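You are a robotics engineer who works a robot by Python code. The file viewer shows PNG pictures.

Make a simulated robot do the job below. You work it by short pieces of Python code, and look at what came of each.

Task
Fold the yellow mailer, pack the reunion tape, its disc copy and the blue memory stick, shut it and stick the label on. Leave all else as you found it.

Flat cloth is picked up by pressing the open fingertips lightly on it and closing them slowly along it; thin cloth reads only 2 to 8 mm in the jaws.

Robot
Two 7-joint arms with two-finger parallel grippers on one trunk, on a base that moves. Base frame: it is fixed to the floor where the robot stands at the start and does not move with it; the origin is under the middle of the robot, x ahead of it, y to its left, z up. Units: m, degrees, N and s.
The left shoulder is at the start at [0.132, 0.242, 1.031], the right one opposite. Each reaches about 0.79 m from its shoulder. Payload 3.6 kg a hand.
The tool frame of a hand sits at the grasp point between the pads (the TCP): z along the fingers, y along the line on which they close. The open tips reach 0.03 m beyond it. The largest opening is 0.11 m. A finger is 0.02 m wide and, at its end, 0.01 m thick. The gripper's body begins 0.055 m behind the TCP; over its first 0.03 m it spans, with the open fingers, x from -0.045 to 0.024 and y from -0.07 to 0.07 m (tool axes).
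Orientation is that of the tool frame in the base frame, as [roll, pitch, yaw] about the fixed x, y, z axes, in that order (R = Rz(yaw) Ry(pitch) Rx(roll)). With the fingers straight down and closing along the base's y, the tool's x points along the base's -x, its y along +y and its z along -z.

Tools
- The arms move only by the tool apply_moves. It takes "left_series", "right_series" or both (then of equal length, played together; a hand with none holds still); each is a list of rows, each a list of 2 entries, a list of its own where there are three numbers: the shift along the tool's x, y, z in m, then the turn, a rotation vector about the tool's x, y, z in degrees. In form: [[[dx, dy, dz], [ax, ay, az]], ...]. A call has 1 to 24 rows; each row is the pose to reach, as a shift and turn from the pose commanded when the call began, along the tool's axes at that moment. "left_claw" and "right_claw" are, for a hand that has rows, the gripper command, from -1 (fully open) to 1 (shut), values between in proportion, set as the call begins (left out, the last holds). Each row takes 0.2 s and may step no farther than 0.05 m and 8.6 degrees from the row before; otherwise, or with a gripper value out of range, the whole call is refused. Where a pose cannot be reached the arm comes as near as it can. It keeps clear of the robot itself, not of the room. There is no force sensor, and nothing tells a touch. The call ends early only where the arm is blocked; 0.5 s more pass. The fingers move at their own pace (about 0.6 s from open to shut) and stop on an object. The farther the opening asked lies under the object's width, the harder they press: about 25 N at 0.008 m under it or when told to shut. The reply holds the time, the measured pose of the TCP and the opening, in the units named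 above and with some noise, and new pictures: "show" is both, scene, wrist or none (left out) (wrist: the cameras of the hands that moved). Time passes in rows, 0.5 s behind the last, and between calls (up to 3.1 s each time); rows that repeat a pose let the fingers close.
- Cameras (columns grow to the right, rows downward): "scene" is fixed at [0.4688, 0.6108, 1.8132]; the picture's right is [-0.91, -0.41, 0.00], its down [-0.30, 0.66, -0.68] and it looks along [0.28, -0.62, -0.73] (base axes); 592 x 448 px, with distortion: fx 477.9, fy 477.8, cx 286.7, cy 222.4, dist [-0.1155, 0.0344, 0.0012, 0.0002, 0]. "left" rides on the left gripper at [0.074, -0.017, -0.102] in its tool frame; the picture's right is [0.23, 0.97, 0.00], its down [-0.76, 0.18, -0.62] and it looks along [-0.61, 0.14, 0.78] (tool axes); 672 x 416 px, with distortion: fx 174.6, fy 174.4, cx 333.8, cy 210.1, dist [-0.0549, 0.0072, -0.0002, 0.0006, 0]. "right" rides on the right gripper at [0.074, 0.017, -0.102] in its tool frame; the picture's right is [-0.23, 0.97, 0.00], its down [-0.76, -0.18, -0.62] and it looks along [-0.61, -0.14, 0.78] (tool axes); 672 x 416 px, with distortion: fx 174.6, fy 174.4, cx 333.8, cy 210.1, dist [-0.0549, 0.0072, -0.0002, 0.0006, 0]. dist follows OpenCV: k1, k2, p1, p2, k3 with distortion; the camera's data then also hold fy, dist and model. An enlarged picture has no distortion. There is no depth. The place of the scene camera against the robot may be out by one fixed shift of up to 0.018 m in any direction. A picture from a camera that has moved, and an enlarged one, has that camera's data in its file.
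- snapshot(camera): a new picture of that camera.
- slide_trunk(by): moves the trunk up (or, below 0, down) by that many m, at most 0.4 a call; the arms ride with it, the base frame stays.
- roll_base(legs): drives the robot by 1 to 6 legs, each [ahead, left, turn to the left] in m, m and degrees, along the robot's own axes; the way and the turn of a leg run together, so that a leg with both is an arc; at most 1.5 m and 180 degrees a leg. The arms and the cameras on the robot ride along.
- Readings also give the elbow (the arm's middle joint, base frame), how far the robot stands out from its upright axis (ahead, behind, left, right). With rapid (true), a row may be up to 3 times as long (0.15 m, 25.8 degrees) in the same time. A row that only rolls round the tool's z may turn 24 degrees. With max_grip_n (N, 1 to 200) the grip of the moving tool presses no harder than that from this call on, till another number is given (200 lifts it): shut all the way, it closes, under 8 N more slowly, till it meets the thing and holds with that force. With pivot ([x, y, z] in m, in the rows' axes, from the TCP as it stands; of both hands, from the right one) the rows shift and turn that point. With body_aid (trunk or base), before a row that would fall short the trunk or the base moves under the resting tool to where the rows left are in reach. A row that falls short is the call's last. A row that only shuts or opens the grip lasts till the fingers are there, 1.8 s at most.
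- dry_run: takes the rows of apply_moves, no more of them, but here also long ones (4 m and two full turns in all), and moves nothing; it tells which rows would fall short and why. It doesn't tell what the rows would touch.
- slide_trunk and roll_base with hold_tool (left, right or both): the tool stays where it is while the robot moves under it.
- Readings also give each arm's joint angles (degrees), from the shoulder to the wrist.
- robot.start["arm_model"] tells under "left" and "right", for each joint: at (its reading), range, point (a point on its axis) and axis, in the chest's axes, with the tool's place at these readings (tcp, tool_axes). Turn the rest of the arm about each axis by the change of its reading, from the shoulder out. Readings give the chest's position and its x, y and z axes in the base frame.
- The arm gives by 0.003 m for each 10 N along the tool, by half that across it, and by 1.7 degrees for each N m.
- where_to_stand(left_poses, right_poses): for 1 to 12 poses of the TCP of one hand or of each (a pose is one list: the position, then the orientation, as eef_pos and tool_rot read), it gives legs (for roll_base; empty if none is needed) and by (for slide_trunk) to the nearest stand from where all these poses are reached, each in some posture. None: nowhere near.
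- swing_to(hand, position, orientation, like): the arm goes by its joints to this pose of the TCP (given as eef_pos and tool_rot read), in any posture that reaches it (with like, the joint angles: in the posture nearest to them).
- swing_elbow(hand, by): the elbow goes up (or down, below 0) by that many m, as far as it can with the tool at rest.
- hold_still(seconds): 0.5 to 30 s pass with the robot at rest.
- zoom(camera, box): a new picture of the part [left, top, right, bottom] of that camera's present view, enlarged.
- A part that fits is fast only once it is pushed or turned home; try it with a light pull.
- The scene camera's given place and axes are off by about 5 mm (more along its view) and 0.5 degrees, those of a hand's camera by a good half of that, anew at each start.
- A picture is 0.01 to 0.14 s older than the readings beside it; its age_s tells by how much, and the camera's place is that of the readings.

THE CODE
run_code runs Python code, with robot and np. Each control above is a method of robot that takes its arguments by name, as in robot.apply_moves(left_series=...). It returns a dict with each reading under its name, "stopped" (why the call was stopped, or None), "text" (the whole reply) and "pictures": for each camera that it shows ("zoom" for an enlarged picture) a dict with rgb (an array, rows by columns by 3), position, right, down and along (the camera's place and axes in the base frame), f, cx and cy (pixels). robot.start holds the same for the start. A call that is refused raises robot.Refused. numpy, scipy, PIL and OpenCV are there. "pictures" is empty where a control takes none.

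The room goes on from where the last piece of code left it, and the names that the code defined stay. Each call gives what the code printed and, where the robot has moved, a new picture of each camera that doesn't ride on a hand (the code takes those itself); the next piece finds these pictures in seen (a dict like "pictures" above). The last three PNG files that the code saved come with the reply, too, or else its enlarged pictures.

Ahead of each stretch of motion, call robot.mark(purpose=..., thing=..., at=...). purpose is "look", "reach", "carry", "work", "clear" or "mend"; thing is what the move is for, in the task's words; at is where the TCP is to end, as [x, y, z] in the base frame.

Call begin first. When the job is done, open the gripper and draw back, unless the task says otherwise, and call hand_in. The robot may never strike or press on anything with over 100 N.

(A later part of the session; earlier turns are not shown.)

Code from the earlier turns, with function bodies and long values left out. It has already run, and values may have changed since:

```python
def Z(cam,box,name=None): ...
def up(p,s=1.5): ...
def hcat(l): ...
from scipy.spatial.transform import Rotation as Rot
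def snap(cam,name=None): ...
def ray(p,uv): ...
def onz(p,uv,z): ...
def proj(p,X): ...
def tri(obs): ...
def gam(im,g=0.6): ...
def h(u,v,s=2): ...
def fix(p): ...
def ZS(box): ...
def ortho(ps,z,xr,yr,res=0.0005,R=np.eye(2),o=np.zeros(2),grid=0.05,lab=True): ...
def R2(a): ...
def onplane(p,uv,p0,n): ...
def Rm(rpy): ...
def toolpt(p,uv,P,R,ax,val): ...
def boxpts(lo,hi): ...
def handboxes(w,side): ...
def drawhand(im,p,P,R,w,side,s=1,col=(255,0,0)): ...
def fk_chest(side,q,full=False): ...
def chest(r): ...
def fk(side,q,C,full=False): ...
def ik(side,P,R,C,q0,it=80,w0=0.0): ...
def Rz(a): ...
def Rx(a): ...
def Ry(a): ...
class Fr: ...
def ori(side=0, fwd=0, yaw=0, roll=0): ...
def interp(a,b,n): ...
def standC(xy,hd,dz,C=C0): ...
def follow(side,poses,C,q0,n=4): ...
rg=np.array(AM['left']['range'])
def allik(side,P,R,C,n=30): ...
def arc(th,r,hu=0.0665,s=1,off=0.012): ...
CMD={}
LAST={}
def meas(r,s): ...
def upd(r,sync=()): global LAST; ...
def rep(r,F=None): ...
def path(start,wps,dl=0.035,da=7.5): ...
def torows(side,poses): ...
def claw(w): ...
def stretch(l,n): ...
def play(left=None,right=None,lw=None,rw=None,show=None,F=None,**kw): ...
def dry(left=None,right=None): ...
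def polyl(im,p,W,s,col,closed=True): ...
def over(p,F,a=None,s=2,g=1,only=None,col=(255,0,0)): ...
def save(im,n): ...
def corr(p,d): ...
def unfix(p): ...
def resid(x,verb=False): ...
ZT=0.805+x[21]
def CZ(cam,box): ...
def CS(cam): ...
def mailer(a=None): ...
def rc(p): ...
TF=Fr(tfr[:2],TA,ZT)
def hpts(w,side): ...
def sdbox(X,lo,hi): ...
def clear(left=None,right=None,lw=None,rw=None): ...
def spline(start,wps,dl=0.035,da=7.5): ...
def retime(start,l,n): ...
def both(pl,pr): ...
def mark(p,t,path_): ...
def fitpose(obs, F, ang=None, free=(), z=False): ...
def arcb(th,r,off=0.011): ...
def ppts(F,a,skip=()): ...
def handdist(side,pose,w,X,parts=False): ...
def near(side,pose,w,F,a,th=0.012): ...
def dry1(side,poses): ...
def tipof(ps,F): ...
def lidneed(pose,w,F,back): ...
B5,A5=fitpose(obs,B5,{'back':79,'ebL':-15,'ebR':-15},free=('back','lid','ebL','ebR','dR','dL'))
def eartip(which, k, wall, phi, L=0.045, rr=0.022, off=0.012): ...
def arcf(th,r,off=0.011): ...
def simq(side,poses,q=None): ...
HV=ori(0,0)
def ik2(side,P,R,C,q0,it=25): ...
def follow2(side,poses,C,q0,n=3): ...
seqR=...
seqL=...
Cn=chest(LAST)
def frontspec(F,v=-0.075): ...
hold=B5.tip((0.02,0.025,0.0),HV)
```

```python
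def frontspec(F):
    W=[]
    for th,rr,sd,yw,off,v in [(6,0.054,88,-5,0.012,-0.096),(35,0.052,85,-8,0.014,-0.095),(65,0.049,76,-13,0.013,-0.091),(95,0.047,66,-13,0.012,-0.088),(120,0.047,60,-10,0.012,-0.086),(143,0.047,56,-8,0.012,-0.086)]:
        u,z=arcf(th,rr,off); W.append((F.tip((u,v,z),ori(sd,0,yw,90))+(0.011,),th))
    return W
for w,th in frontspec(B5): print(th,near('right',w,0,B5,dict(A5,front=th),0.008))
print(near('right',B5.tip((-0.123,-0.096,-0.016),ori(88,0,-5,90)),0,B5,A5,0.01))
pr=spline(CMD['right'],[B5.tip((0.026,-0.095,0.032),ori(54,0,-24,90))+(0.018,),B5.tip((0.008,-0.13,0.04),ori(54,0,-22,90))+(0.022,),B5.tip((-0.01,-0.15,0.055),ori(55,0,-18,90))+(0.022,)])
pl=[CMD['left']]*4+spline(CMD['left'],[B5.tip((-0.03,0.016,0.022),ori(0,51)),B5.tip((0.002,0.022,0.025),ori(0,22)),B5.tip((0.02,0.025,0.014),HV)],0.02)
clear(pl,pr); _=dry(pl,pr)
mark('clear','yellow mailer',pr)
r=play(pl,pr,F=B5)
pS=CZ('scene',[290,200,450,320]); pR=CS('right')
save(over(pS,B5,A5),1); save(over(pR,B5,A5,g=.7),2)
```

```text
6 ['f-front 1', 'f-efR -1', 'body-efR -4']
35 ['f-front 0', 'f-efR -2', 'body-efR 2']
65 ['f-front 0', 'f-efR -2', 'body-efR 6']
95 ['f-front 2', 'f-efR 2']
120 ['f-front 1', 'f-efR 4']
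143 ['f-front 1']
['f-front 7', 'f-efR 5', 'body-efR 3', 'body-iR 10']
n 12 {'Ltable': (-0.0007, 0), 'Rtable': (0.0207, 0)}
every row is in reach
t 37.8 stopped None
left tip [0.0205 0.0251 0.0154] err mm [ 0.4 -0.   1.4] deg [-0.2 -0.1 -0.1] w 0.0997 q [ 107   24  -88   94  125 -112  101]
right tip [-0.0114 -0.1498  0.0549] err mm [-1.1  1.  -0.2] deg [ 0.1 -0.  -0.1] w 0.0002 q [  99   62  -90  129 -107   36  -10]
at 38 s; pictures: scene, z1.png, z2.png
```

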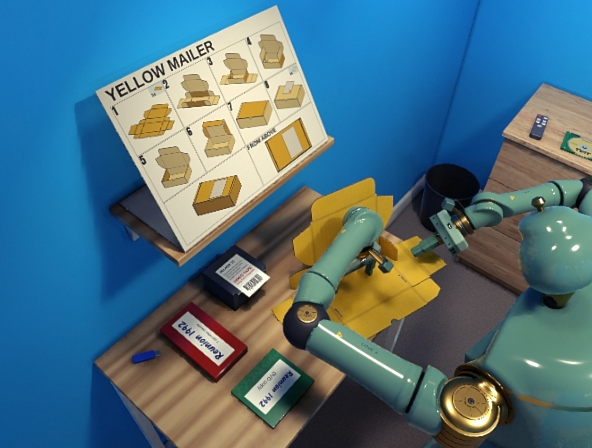

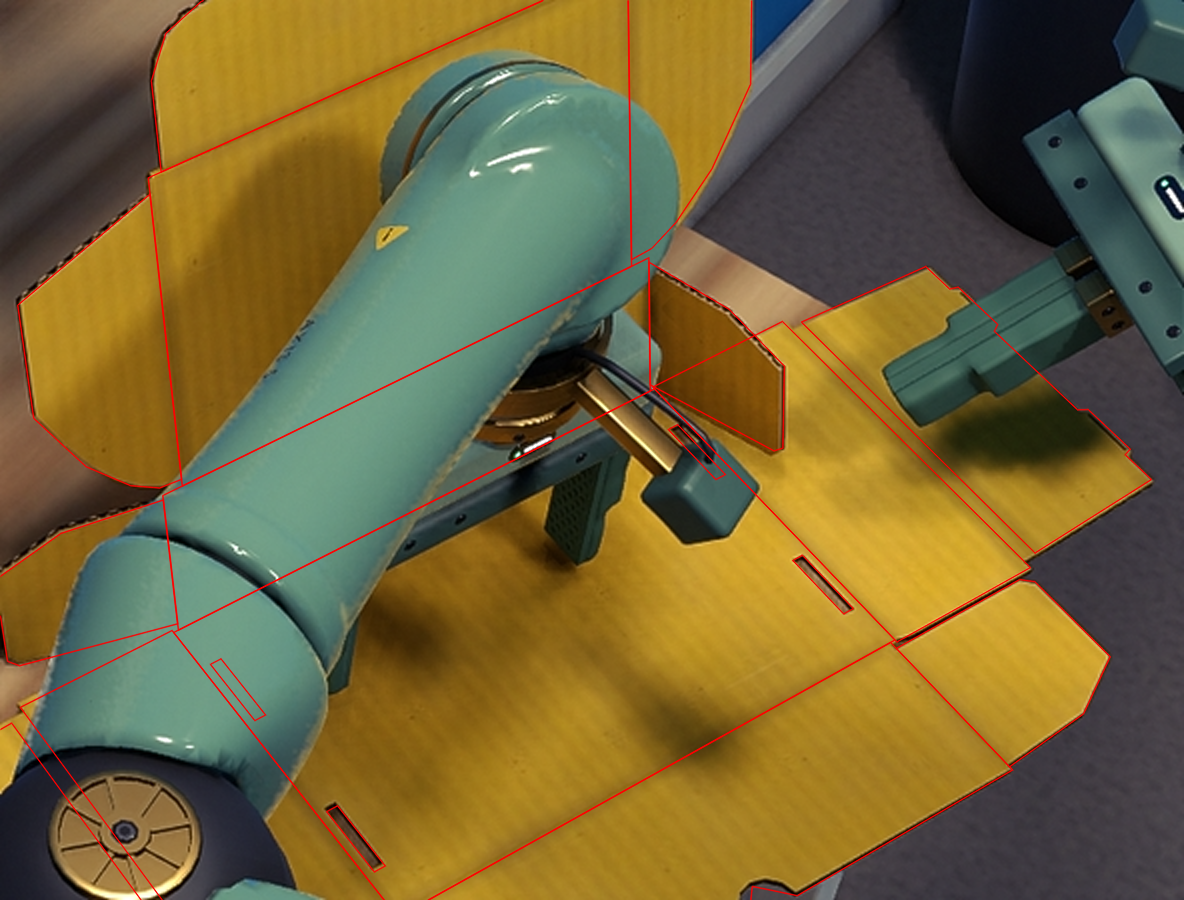

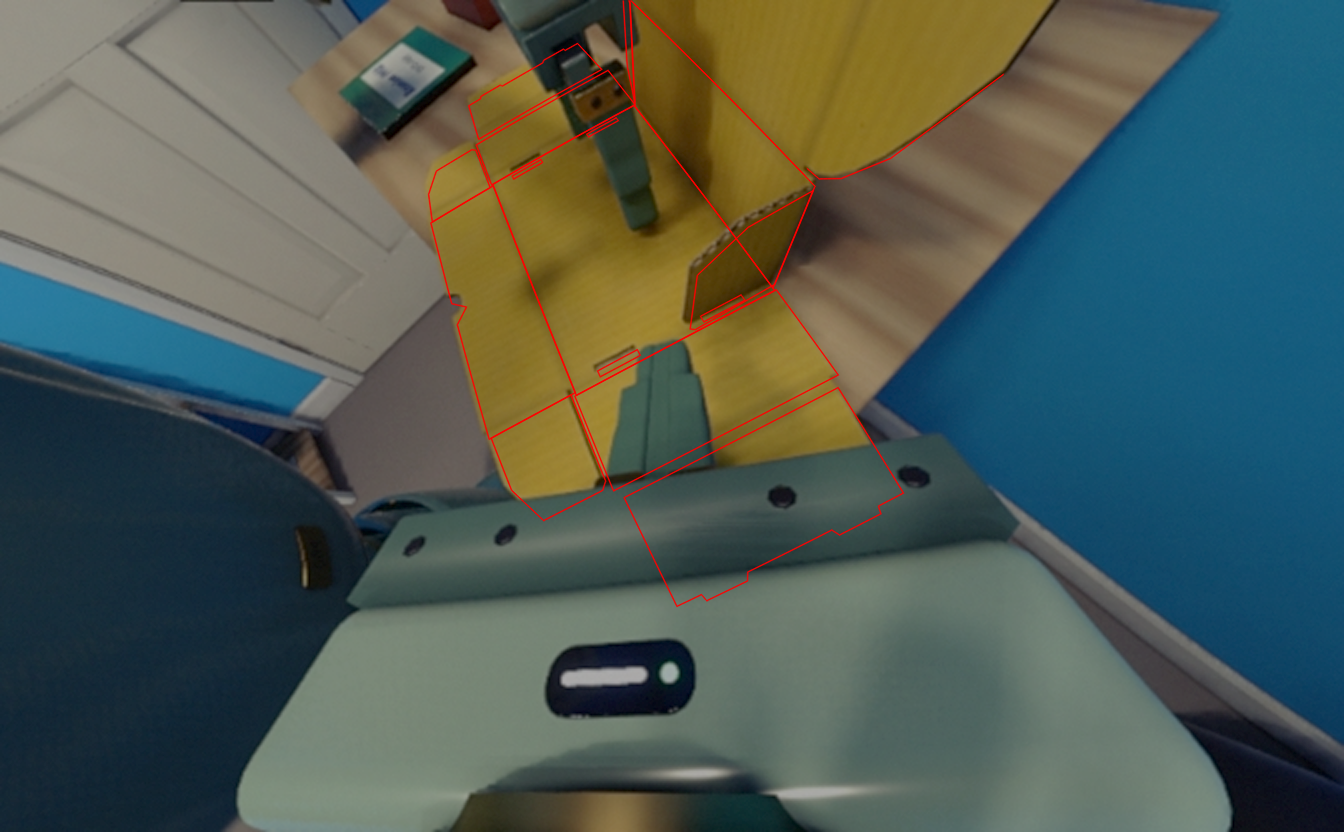

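```python
robot.mark(purpose='reach',thing='yellow mailer',at=(CMD['right'][0]+Rz(-29)@[-0.065,0.03,0]).round(4).tolist())
r=robot.roll_base(legs=[[-0.065,0.03,0]],hold_tool='left'); old=dict(CMD); upd(r); rep(r,B5); print(r['text'])
```

```text
t 40.1 stopped None
left tip [0.0208 0.0247 0.015 ] err mm [ 0.3 -0.5  1. ] deg [-0.3 -0.3 -0.2] w 0.0997 q [ 106   13  -86   71  124 -113   90]
right tip [-0.0794 -0.1245  0.0552] err mm [-43.7  59.8   0.1] deg [ 0.1 -0.  -0.2] w 0.0002 q [  99   62  -90  129 -107   36  -10]
t: 40.1
left_eef_pos: [0.6193, -0.1239, 0.8438]
left_tool_rot: [-179.9, 0.4, 146.1]
left_width: 0.0997
left_joint angles: [106.3, 12.8, -86.3, 70.6, 124.0, -112.8, 89.6]
left_elbow: [0.5682, 0.1644, 1.0226]
right_eef_pos: [0.434, -0.2078, 0.8712]
right_tool_rot: [-179.9, -55.1, 38.0]
right_width: 0.0002
right_joint angles: [98.9, 62.4, -90.3, 128.7, -107.0, 35.8, -10.2]
right_elbow: [0.0668, -0.4601, 1.0049]
trunk travel left (down, up): [-0.15, 0.613]
robot x, y, heading: [0.0461, 0.1282, -28.8]
stands out: [0.676, 0.321, 0.35, 0.566]
chest position: [0.1467, 0.0742, 1.0364]
chest axes: [[0.8314, -0.4592, -0.3128], [0.4835, 0.8754, -0.0001], [0.2739, -0.1511, 0.9498]]
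at 40 s; pictures: scene
```

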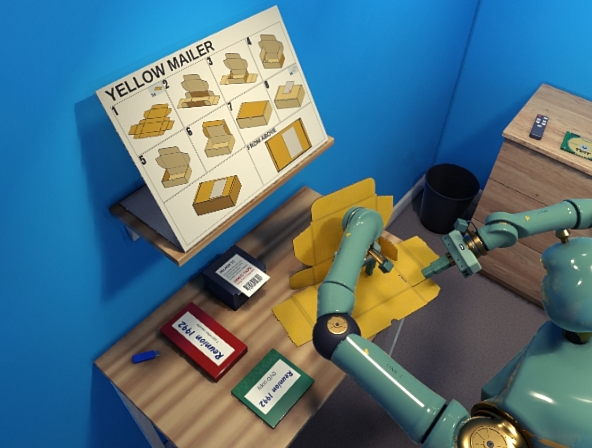

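```python
CMD['right']=meas(r,'right')
def frontspec(F):
    W=[]
    for th,rr,sd,yw,off,v in [(6,0.053,88,-1,0.012,-0.096),(35,0.052,85,-7,0.014,-0.095),(65,0.049,76,-13,0.013,-0.091),(95,0.047,66,-13,0.012,-0.088),(120,0.047,60,-10,0.012,-0.086),(144,0.047,56,-8,0.012,-0.086)]:
        u,z=arcf(th,rr,off); W.append((F.tip((u,v,z),ori(sd,0,yw,90))+(0.011,),th))
    return W
W=[B5.tip((-0.14,-0.112,0.045),ori(70,0,-10,90)),B5.tip((-0.162,-0.102,0.008),ori(83,0,-6,90))+(0.025,),B5.tip((-0.15,-0.097,-0.016),ori(88,0,-3,90))+(0.02,),B5.tip((-0.122,-0.096,-0.016),ori(88,0,-1,90))+(0.018,)]
pr=spline(CMD['right'],W)
pl=path(CMD['left'],[B5.tip((0.02,0.025,-0.002),HV)],0.005)
clear(pl,pr); _=dry(pl,pr)
for ps,q in zip(pr,simq('right',pr)): print(tipof(ps,B5),q,near('right',ps,0,B5,A5,0.008))
for w,th in frontspec(B5): print(th,near('right',w,0,B5,dict(A5,front=th),0.008))
```

```text
n 8 {'Ltable': (-0.002, 7), 'Rtable': (0.0184, 7)}
every row is in reach
[-0.1091 -0.1195  0.0542] ([94, 65, -90, 132, -102, 27, -15], np.float64(0.0)) []
[-0.1322 -0.1145  0.0485] ([89, 67, -91, 134, -92, 18, -28], np.float64(0.0)) []
[-0.1475 -0.1088  0.0386] ([77, 67, -84, 133, -70, 14, -54], np.float64(0.0)) []
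[-0.1592 -0.1033  0.0191] ([53, 64, -66, 129, -52, 19, -83], np.float64(0.0)) []
[-0.1612 -0.1014  0.0007] ([41, 59, -56, 123, -46, 27, -100], np.float64(0.0)) []
[-0.1525 -0.0978 -0.0151] ([38, 54, -53, 116, -45, 35, -109], np.float64(0.0)) []
[-0.1402 -0.0958 -0.0158] ([40, 52, -54, 113, -45, 39, -109], np.float64(0.0)) ['f-front 7', 'f-efR 6', 'body-efR 5']
[-0.122 -0.096 -0.016] ([44, 50, -54, 108, -46, 43, -109], np.float64(0.0)) ['f-front 7', 'f-efR 5', 'body-efR 3', 'body-oR 7', 'body-iR 1']
6 ['f-front 1', 'f-efR -2', 'body-efR -5', 'body-oR 8', 'body-iR 2']
35 ['f-front -0', 'f-efR -2', 'body-efR 1']
65 ['f-front 0', 'f-efR -2', 'body-efR 6']
95 ['f-front 2', 'f-efR 2']
120 ['f-front 1', 'f-efR 4']
144 ['f-front 1']
at 40 s; pictures: scene
```

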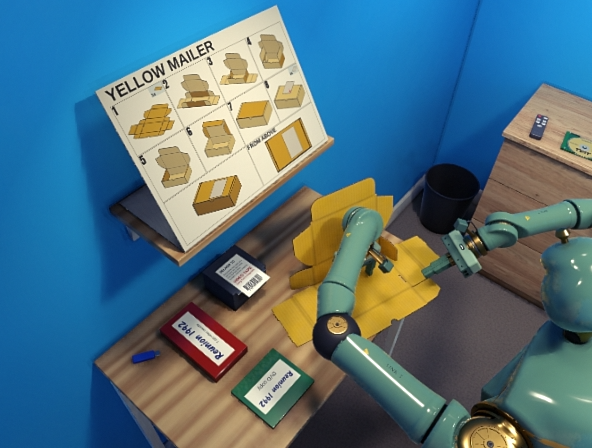

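```python
W[-1]=B5.tip((-0.124,-0.096,-0.016),ori(88,0,-4,90))+(0.018,); W[-2]=B5.tip((-0.15,-0.097,-0.016),ori(88,0,-5,90))+(0.02,)
pr=spline(CMD['right'],W); print(near('right',pr[-1],0,B5,A5,0.01))
mark('reach','yellow mailer',pr)
r=play(pl,pr,F=B5)
save(over(CZ('right',[200,90,460,250]),B5,A5,g=.7),1); save(over(CZ('scene',[360,240,480,330]),B5,A5),2)
```

```text
['f-front 7', 'f-efR 5', 'body-efR 3', 'body-iR 9']
t 42.0 stopped None
left tip [0.0208 0.0249 0.0041] err mm [ 0.4 -0.3  6.1] deg [-0.3 -0.4 -0.2] w 0.0997 q [ 105   13  -86   70  122 -112   89]
right tip [-0.1246 -0.0974 -0.0176] err mm [-1.1 -1.  -1.7] deg [0.2 0.1 0.4] w 0.0002 q [  43   52  -56  110  -42   38 -111]
at 42 s; pictures: scene, z1.png, z2.png
```

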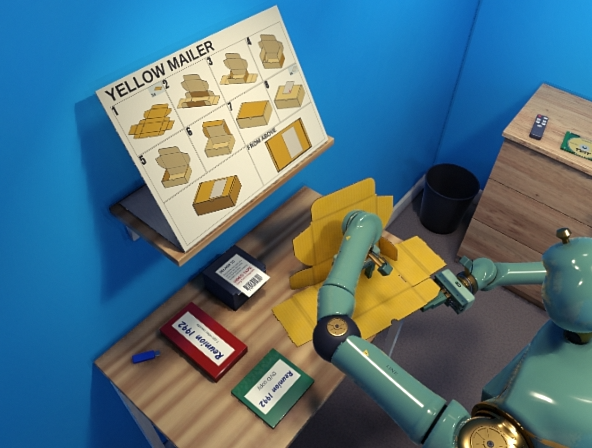

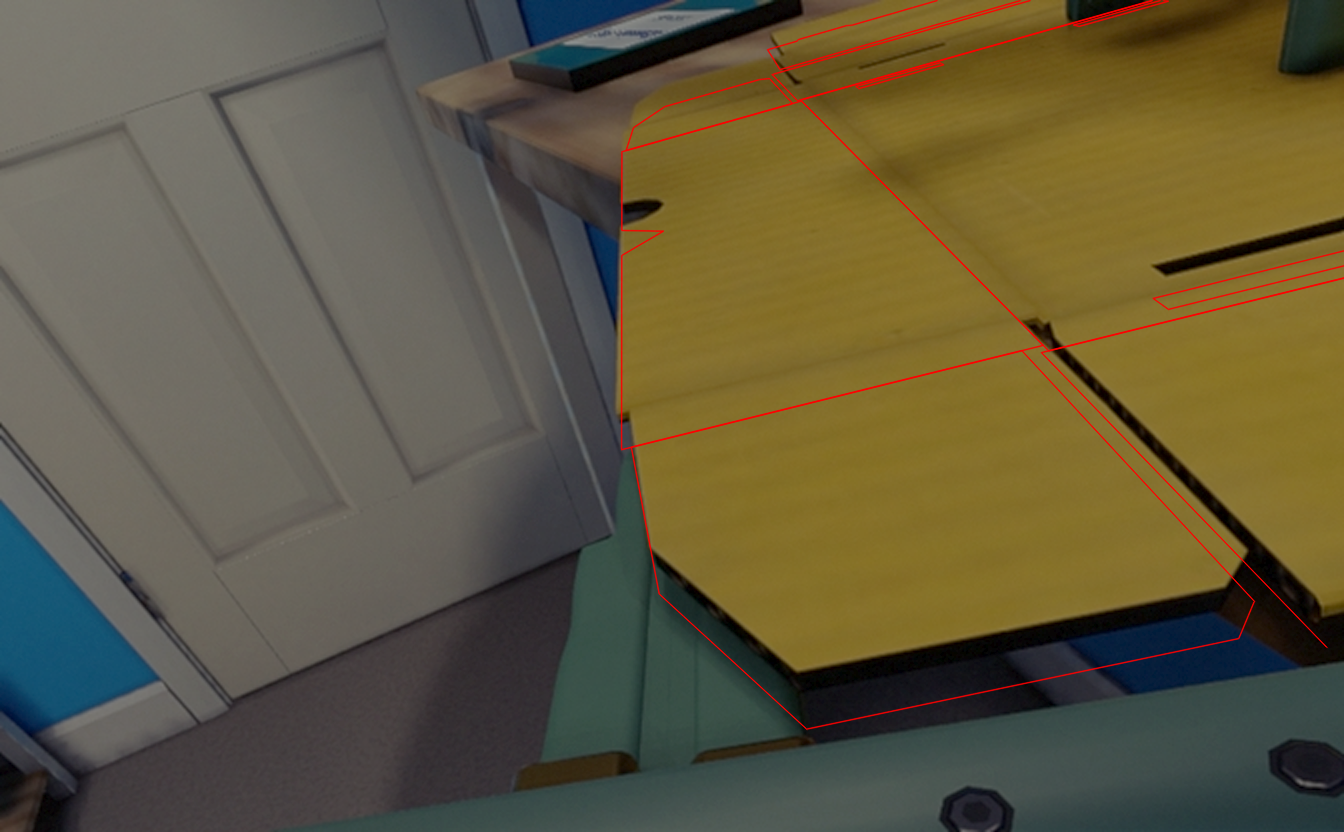

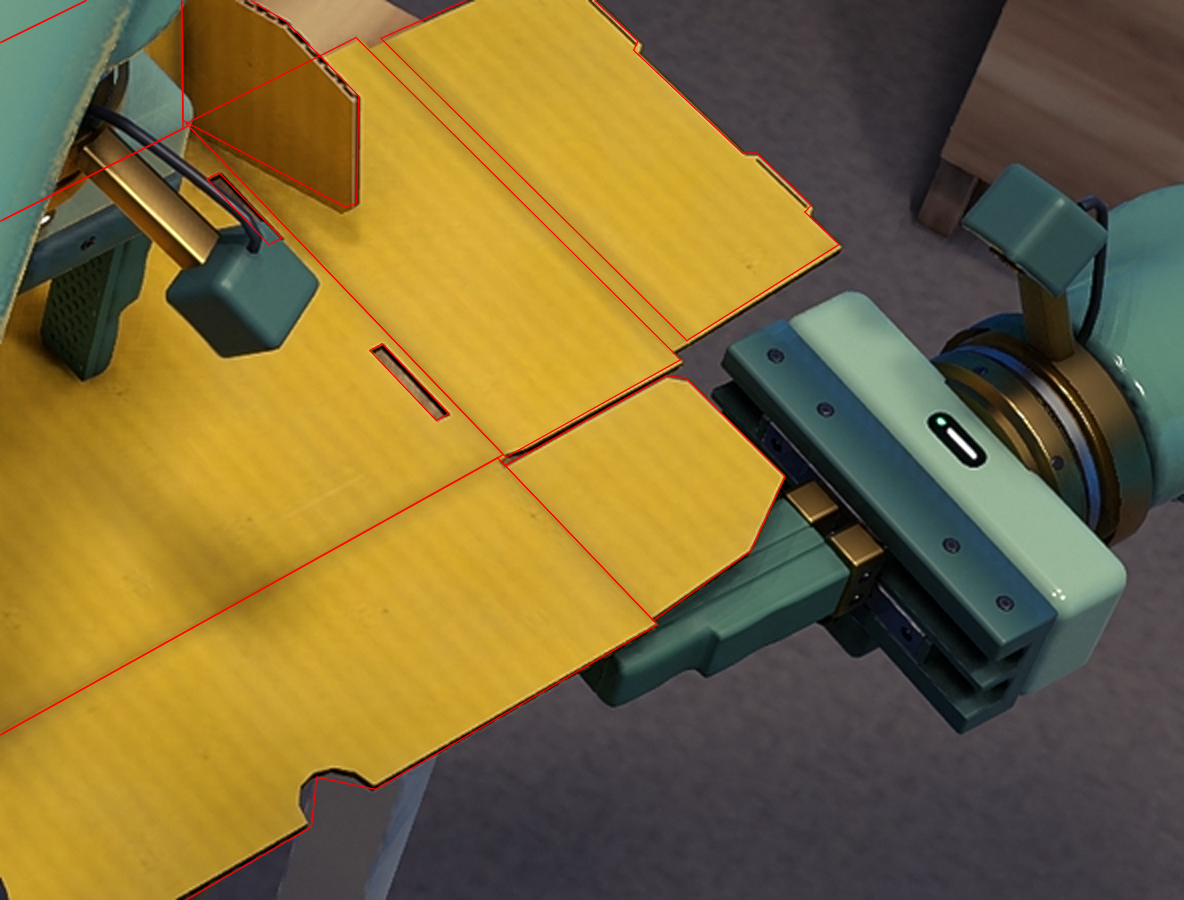

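```python
sp=frontspec(B5); u,z=arcf(6,0.054,0.012); sp[0]=(B5.tip((u,-0.096,z),ori(88,0,-4,90))+(0.011,),6)
pr=spline(CMD['right'],[w for w,_ in sp]); clear(None,pr); print(dry1('right',pr))
mark('work','yellow mailer',pr)
r=play(None,pr,F=B5)
pR=CS('right'); pL=CS('left'); pS=CZ('scene',[290,220,470,355])
a=dict(A5,front=143)
save(over(pR,B5,a,g=.7),1); save(over(pL,B5,a),2); save(over(pS,B5,a),3)
```

```text
n 13 {'Rtable': (0.0252, 0)}
every row is in reach
t 44.9 stopped None
left tip [0.0212 0.0246 0.0041] err mm [ 0.5 -0.8  6.1] deg [-0.2 -0.5 -0. ] w 0.0998 q [ 105   13  -86   71  122 -112   89]
right tip [-0.0417 -0.0856  0.043 ] err mm [-3.1  2.4  3.4] deg [ 0.2 -0.3  0.3] w 0.0002 q [ 117   48 -113  111  -58   24  -52]
at 45 s; pictures: scene, z1.png, z2.png, z3.png
```

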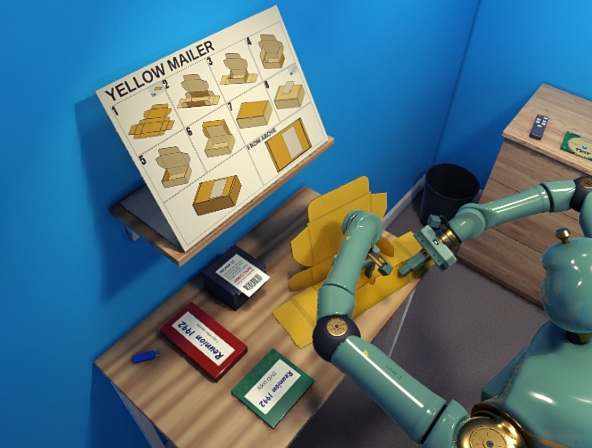

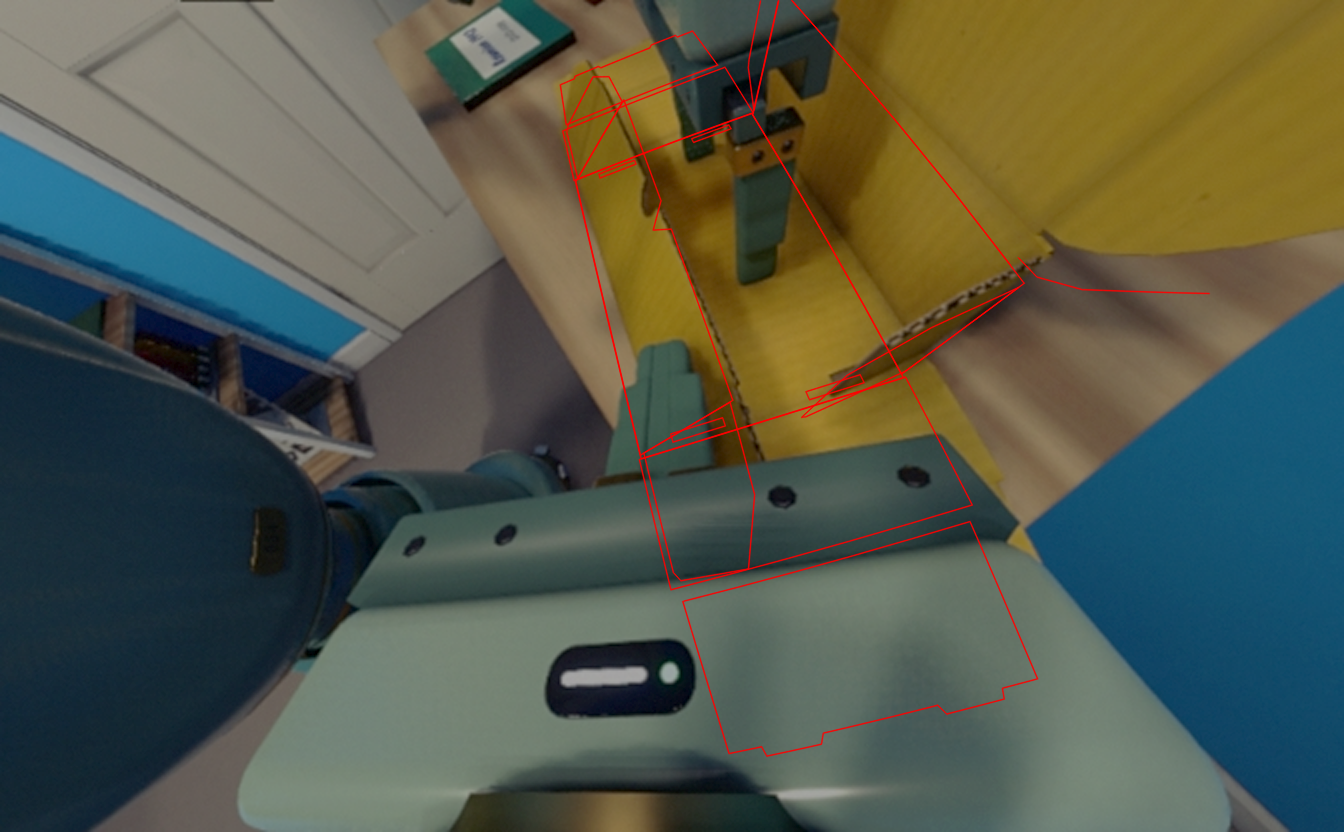

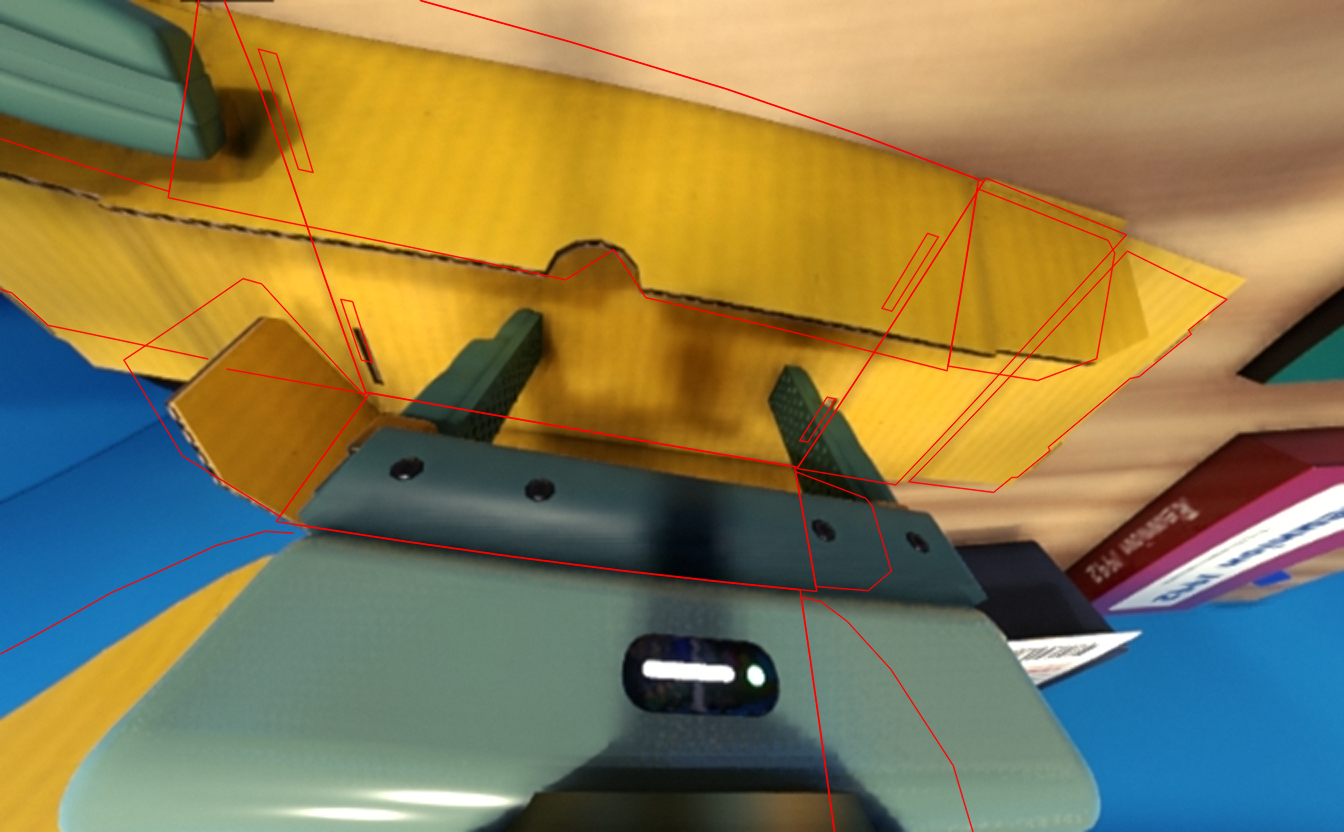

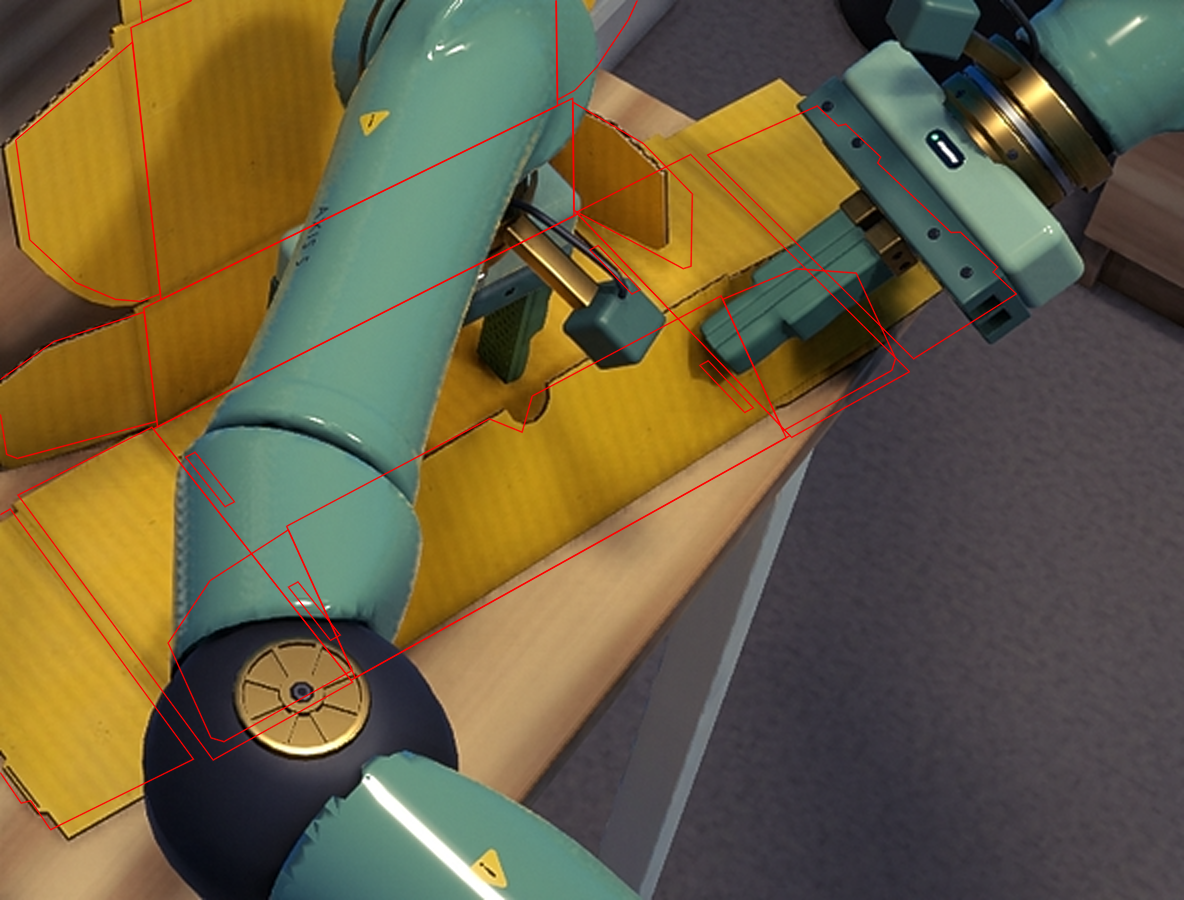

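```python
obs=[(pS,h(781,79),'iRf'),(pS,h(69,838),'iLn'),(pL,h(1245,279),'iLn'),(pL,h(369,356),'sRf'),(pL,h(1127,220),('oL',0)),(pS,h(667,138),('oR',2)),(pS,h(667,171),('ebR',3)),(pL,h(168,403),('ebR',3)),(pS,h(3,147),('dL',5)),(pS,h(112,31),('lid',2)),(pR,h(1053,250),('back',1)),
(pL,h(546,274),('front',2)),(pL,h(641,291),('front',4)),(pL,h(995,356),('front',5)),(pL,h(100,206),('front',1)),(pS,h(548,384),('front',2)),(pS,h(503,409),('front',4)),(pL,h(1148,336),('efL',3))]
B6,A6=fitpose(obs,B5,dict(A5,front=130),free=('back','front','ebR','efL'))
save(over(pL,B6,A6),1); print(tipof(meas(r,'right'),B6),tipof(meas(r,'left'),B6),[B6.b(TF.w(q)) for q in ([0,0,0],[0.463,0,0],[0,0.3,0])])
```

```text
shift [0.0033 0.003  0.    ] yaw -30.78 {'back': np.float64(74.7), 'front': np.float64(129.6), 'ebR': np.float64(79.6), 'efL': np.float64(1.4)} res [  0.7   4.5  -1.8   3.4   3.2  -0.8   2.1  -1.6 -41.2 -15.1  -2.8   1.9   0.3   2.5  -1.3  -0.9  -2.8   1.2  -2.7   0.6  -4.3   2.3   3.7  -1.3   3.3  -1.5
   2.4  -0.4   2.6  -1.8  -2.3   3.2  -0.9   3.1   0.3   0.9]
[-0.0494 -0.0862  0.043 ] [0.0189 0.0207 0.0041] [array([-0.0483, -0.2289,  0.    ]), array([ 0.3973, -0.103 ,  0.    ]), array([-0.1298,  0.0598,  0.    ])]
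at 45 s; pictures: z1.png
```

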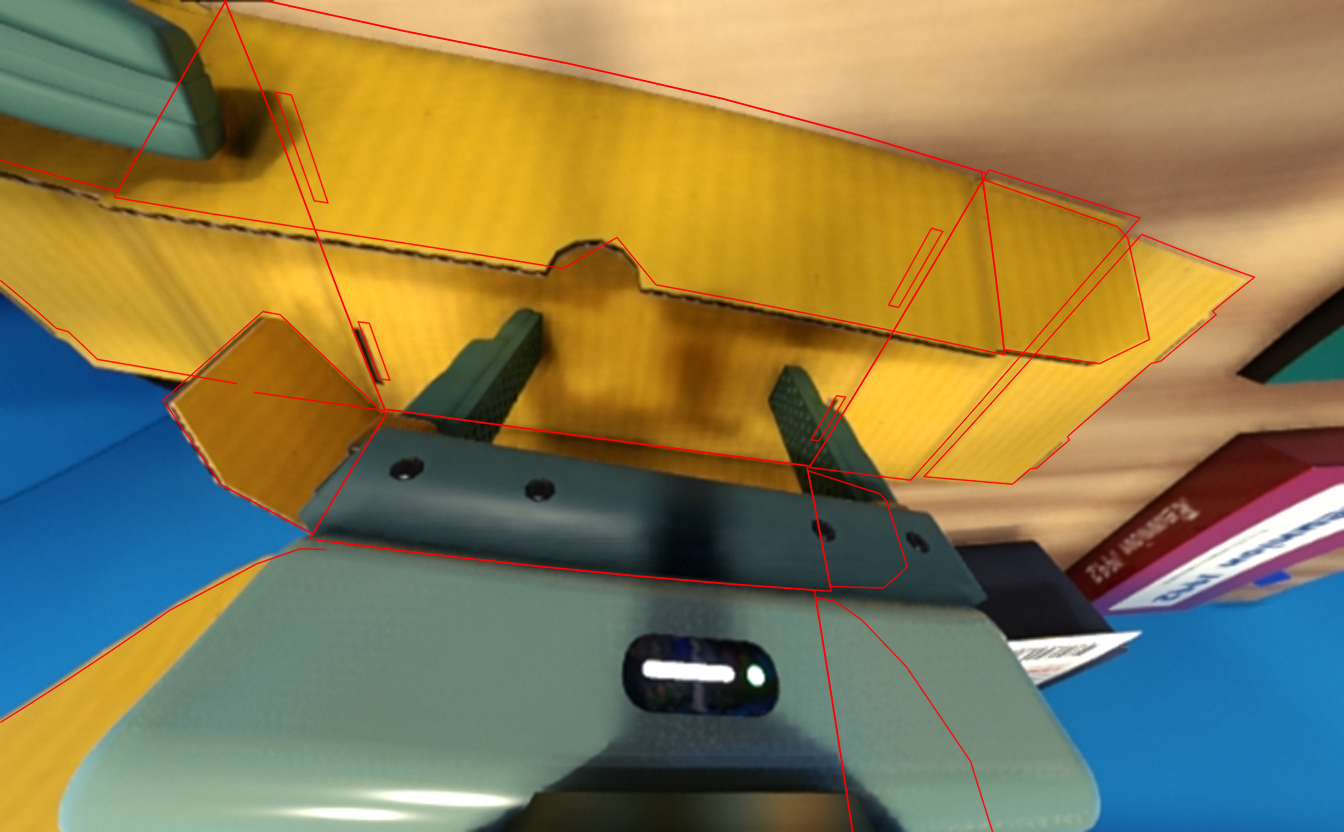

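```python
obs[4]=(pL,h(1127,220),('oL',1))
B6,A6=fitpose(obs,B6,A6,free=('back','front','ebR','efL'))
print(tipof(meas(r,'right'),B6),tipof(CMD['right'],B6))
W=[]
for th,off in ((138,0.008),(149,0.007)):
    u,z=arcf(th,0.047,off); W.append(B6.tip((u-0.001,-0.086,z),ori(56,0,-10,90))+(0.005,)); print(u,z)
pr=spline(CMD['right'],W)
mark('work','yellow mailer',pr)
r=play(None,pr,F=B6)
pL=CS('left'); pS=CZ('scene',[290,220,470,355])
a=dict(A6,front=145)
save(over(pL,B6,a),2); save(over(pS,B6,a),3)
```

```text
shift [ 0.0024 -0.0032  0.    ] yaw -30.5 {'back': np.float64(75.4), 'front': np.float64(128.6), 'ebR': np.float64(81.3), 'efL': np.float64(-0.3)} res [ 0.2  1.1  0.3  0.7 -0.6 -0.3  0.2  0.4  0.2 -0.  -2.9 -1.4 -0.2  1.  -0.8  0.1 -0.4  0.  -0.2 -0.6 -0.6  3.4  0.3 -0.1 -0.2 -0.4 -0.4  0.2 -0.  -0.1 -0.7
  0.2  0.7  0.2  0.2  0.6]
[-0.0522 -0.0827  0.043 ] [-0.0482 -0.0834  0.0393]
-0.039025238053433345 0.0393942971026855
-0.0319184033913711 0.03220696062568734
t 46.1 stopped None
left tip [0.0166 0.0237 0.0041] err mm [ 0.4 -0.8  6.1] deg [-0.3 -0.5  0.1] w 0.0998 q [ 105   13  -86   71  122 -112   89]
right tip [-0.0371 -0.0846  0.0371] err mm [-3.   3.1  4.6] deg [ 0.6 -0.6  0.2] w 0.0002 q [ 112   48 -109  106  -56   29  -59]
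at 47 s; pictures: scene, z2.png, z3.png
```

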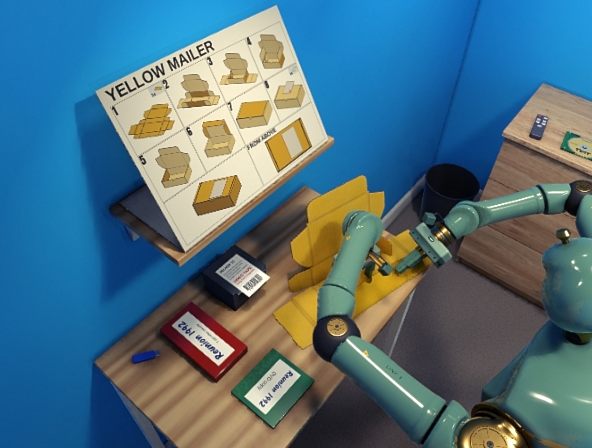

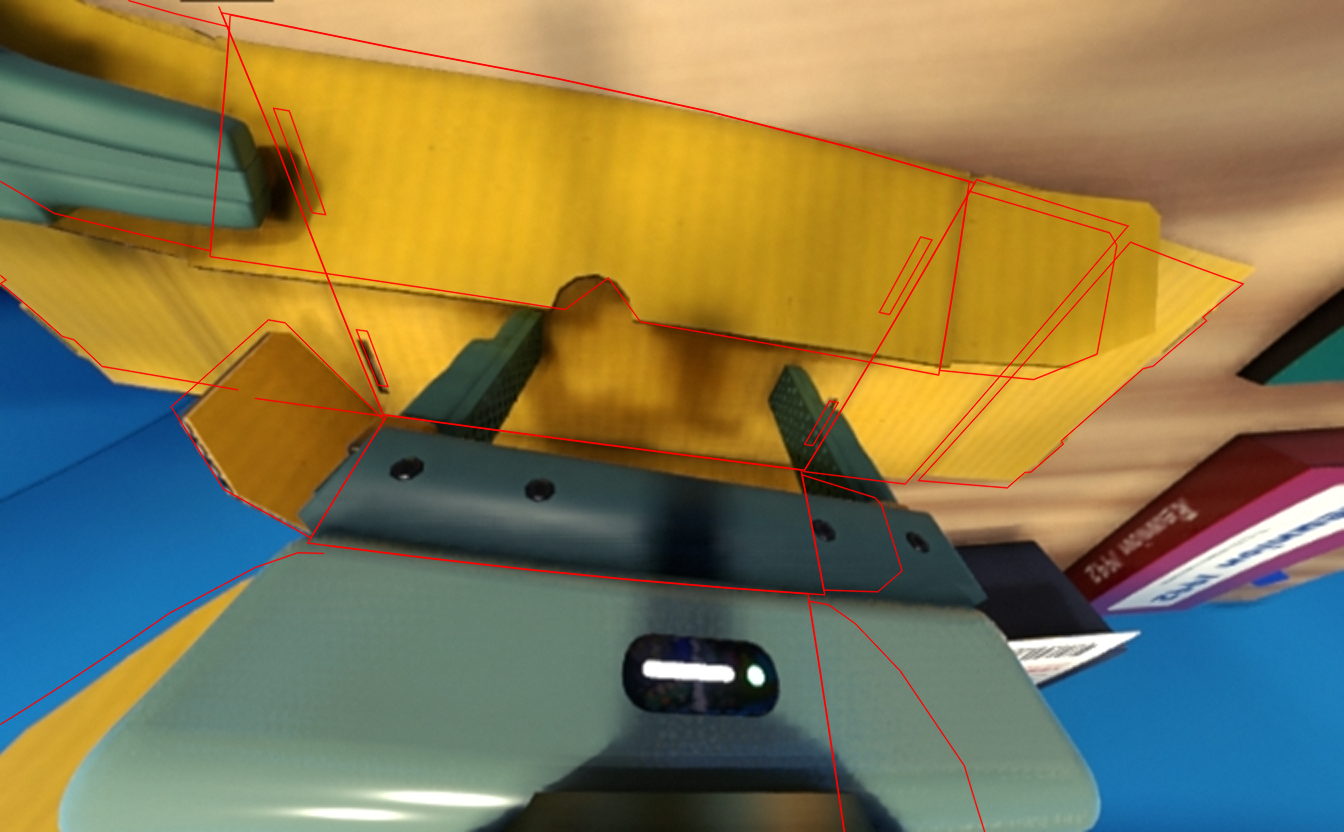

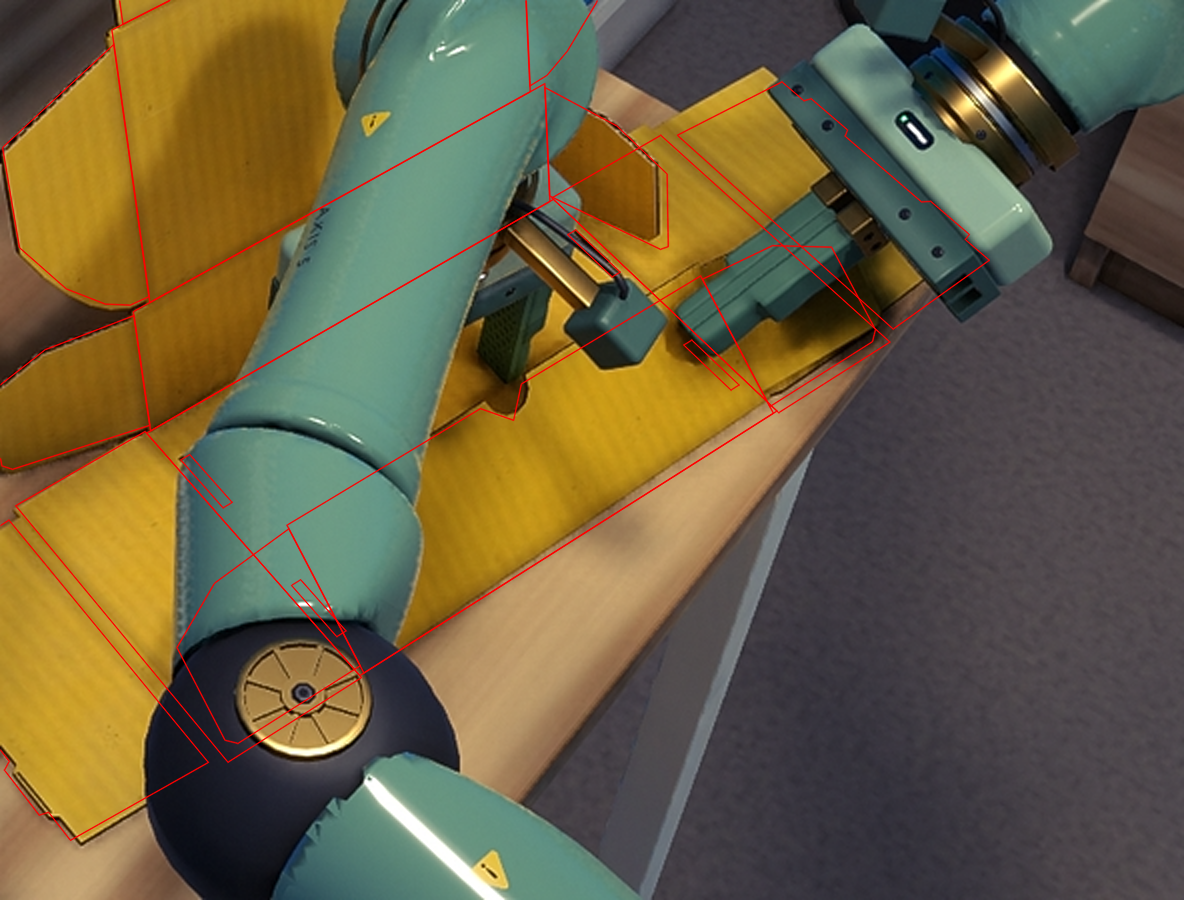

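```python
P,R=CMD['right']; pr=[(P-[0,0,0.0025],R),(P-[0,0,0.005],R)]
mark('work','yellow mailer',pr)
r=play(None,pr,F=B6)
pL0=CS('left')
B7=Fr(B6.w([0.0015,0,0])[:2],B6.a+1.3,ZT)
W=[]
for th,rr,sd,yw,off,v in [(128,0.05,57,-10,0.016,-0.088),(100,0.05,59,-12,0.017,-0.095),(72,0.046,61,-12,0.019,-0.11),(52,0.044,63,-8,0.02,-0.128)]:
    u,z=arcf(th,rr,off); W.append(B7.tip((u,v,z),ori(sd,0,yw,90))+(0.018,))
pr=spline(CMD['right'],W); clear(None,pr); print(dry1('right',pr))
mark('clear','yellow mailer',pr)
r=play(None,pr,F=B7)
pR=CS('right'); pL=CS('left'); pS=CZ('scene',[290,220,470,355])
a=dict(A6,front=73,efL=-8,efR=-8)
save(over(pL0,B7,dict(A6,front=148)),1);save(over(pL,B7,a),2); save(over(pS,B7,a),3)
```

```text
t 47.5 stopped None
left tip [0.0166 0.0237 0.0041] err mm [ 0.4 -0.8  6.1] deg [-0.3 -0.5  0.1] w 0.0998 q [ 105   13  -86   71  122 -112   89]
right tip [-0.0335 -0.0849  0.0354] err mm [-0.2  1.   7.7] deg [ 0.6 -1.   0.2] w 0.0002 q [ 112   48 -109  106  -56   29  -60]
n 7 {'hands': (0.0486, 0), 'Rtable': (0.0254, 6)}
every row is in reach
t 50.5 stopped None
left tip [0.0156 0.0235 0.0041] err mm [ 0.5 -0.8  6.1] deg [-0.1 -0.4 -0. ] w 0.0998 q [ 105   13  -86   71  122 -112   89]
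right tip [-0.1121 -0.1288  0.0255] err mm [-1.  -0.4  1.1] deg [ 0.2  0.  -0.1] w 0.0002 q [ 102   64 -104  119  -51   29  -75]
at 51 s; pictures: scene, z1.png, z2.png, z3.png
```

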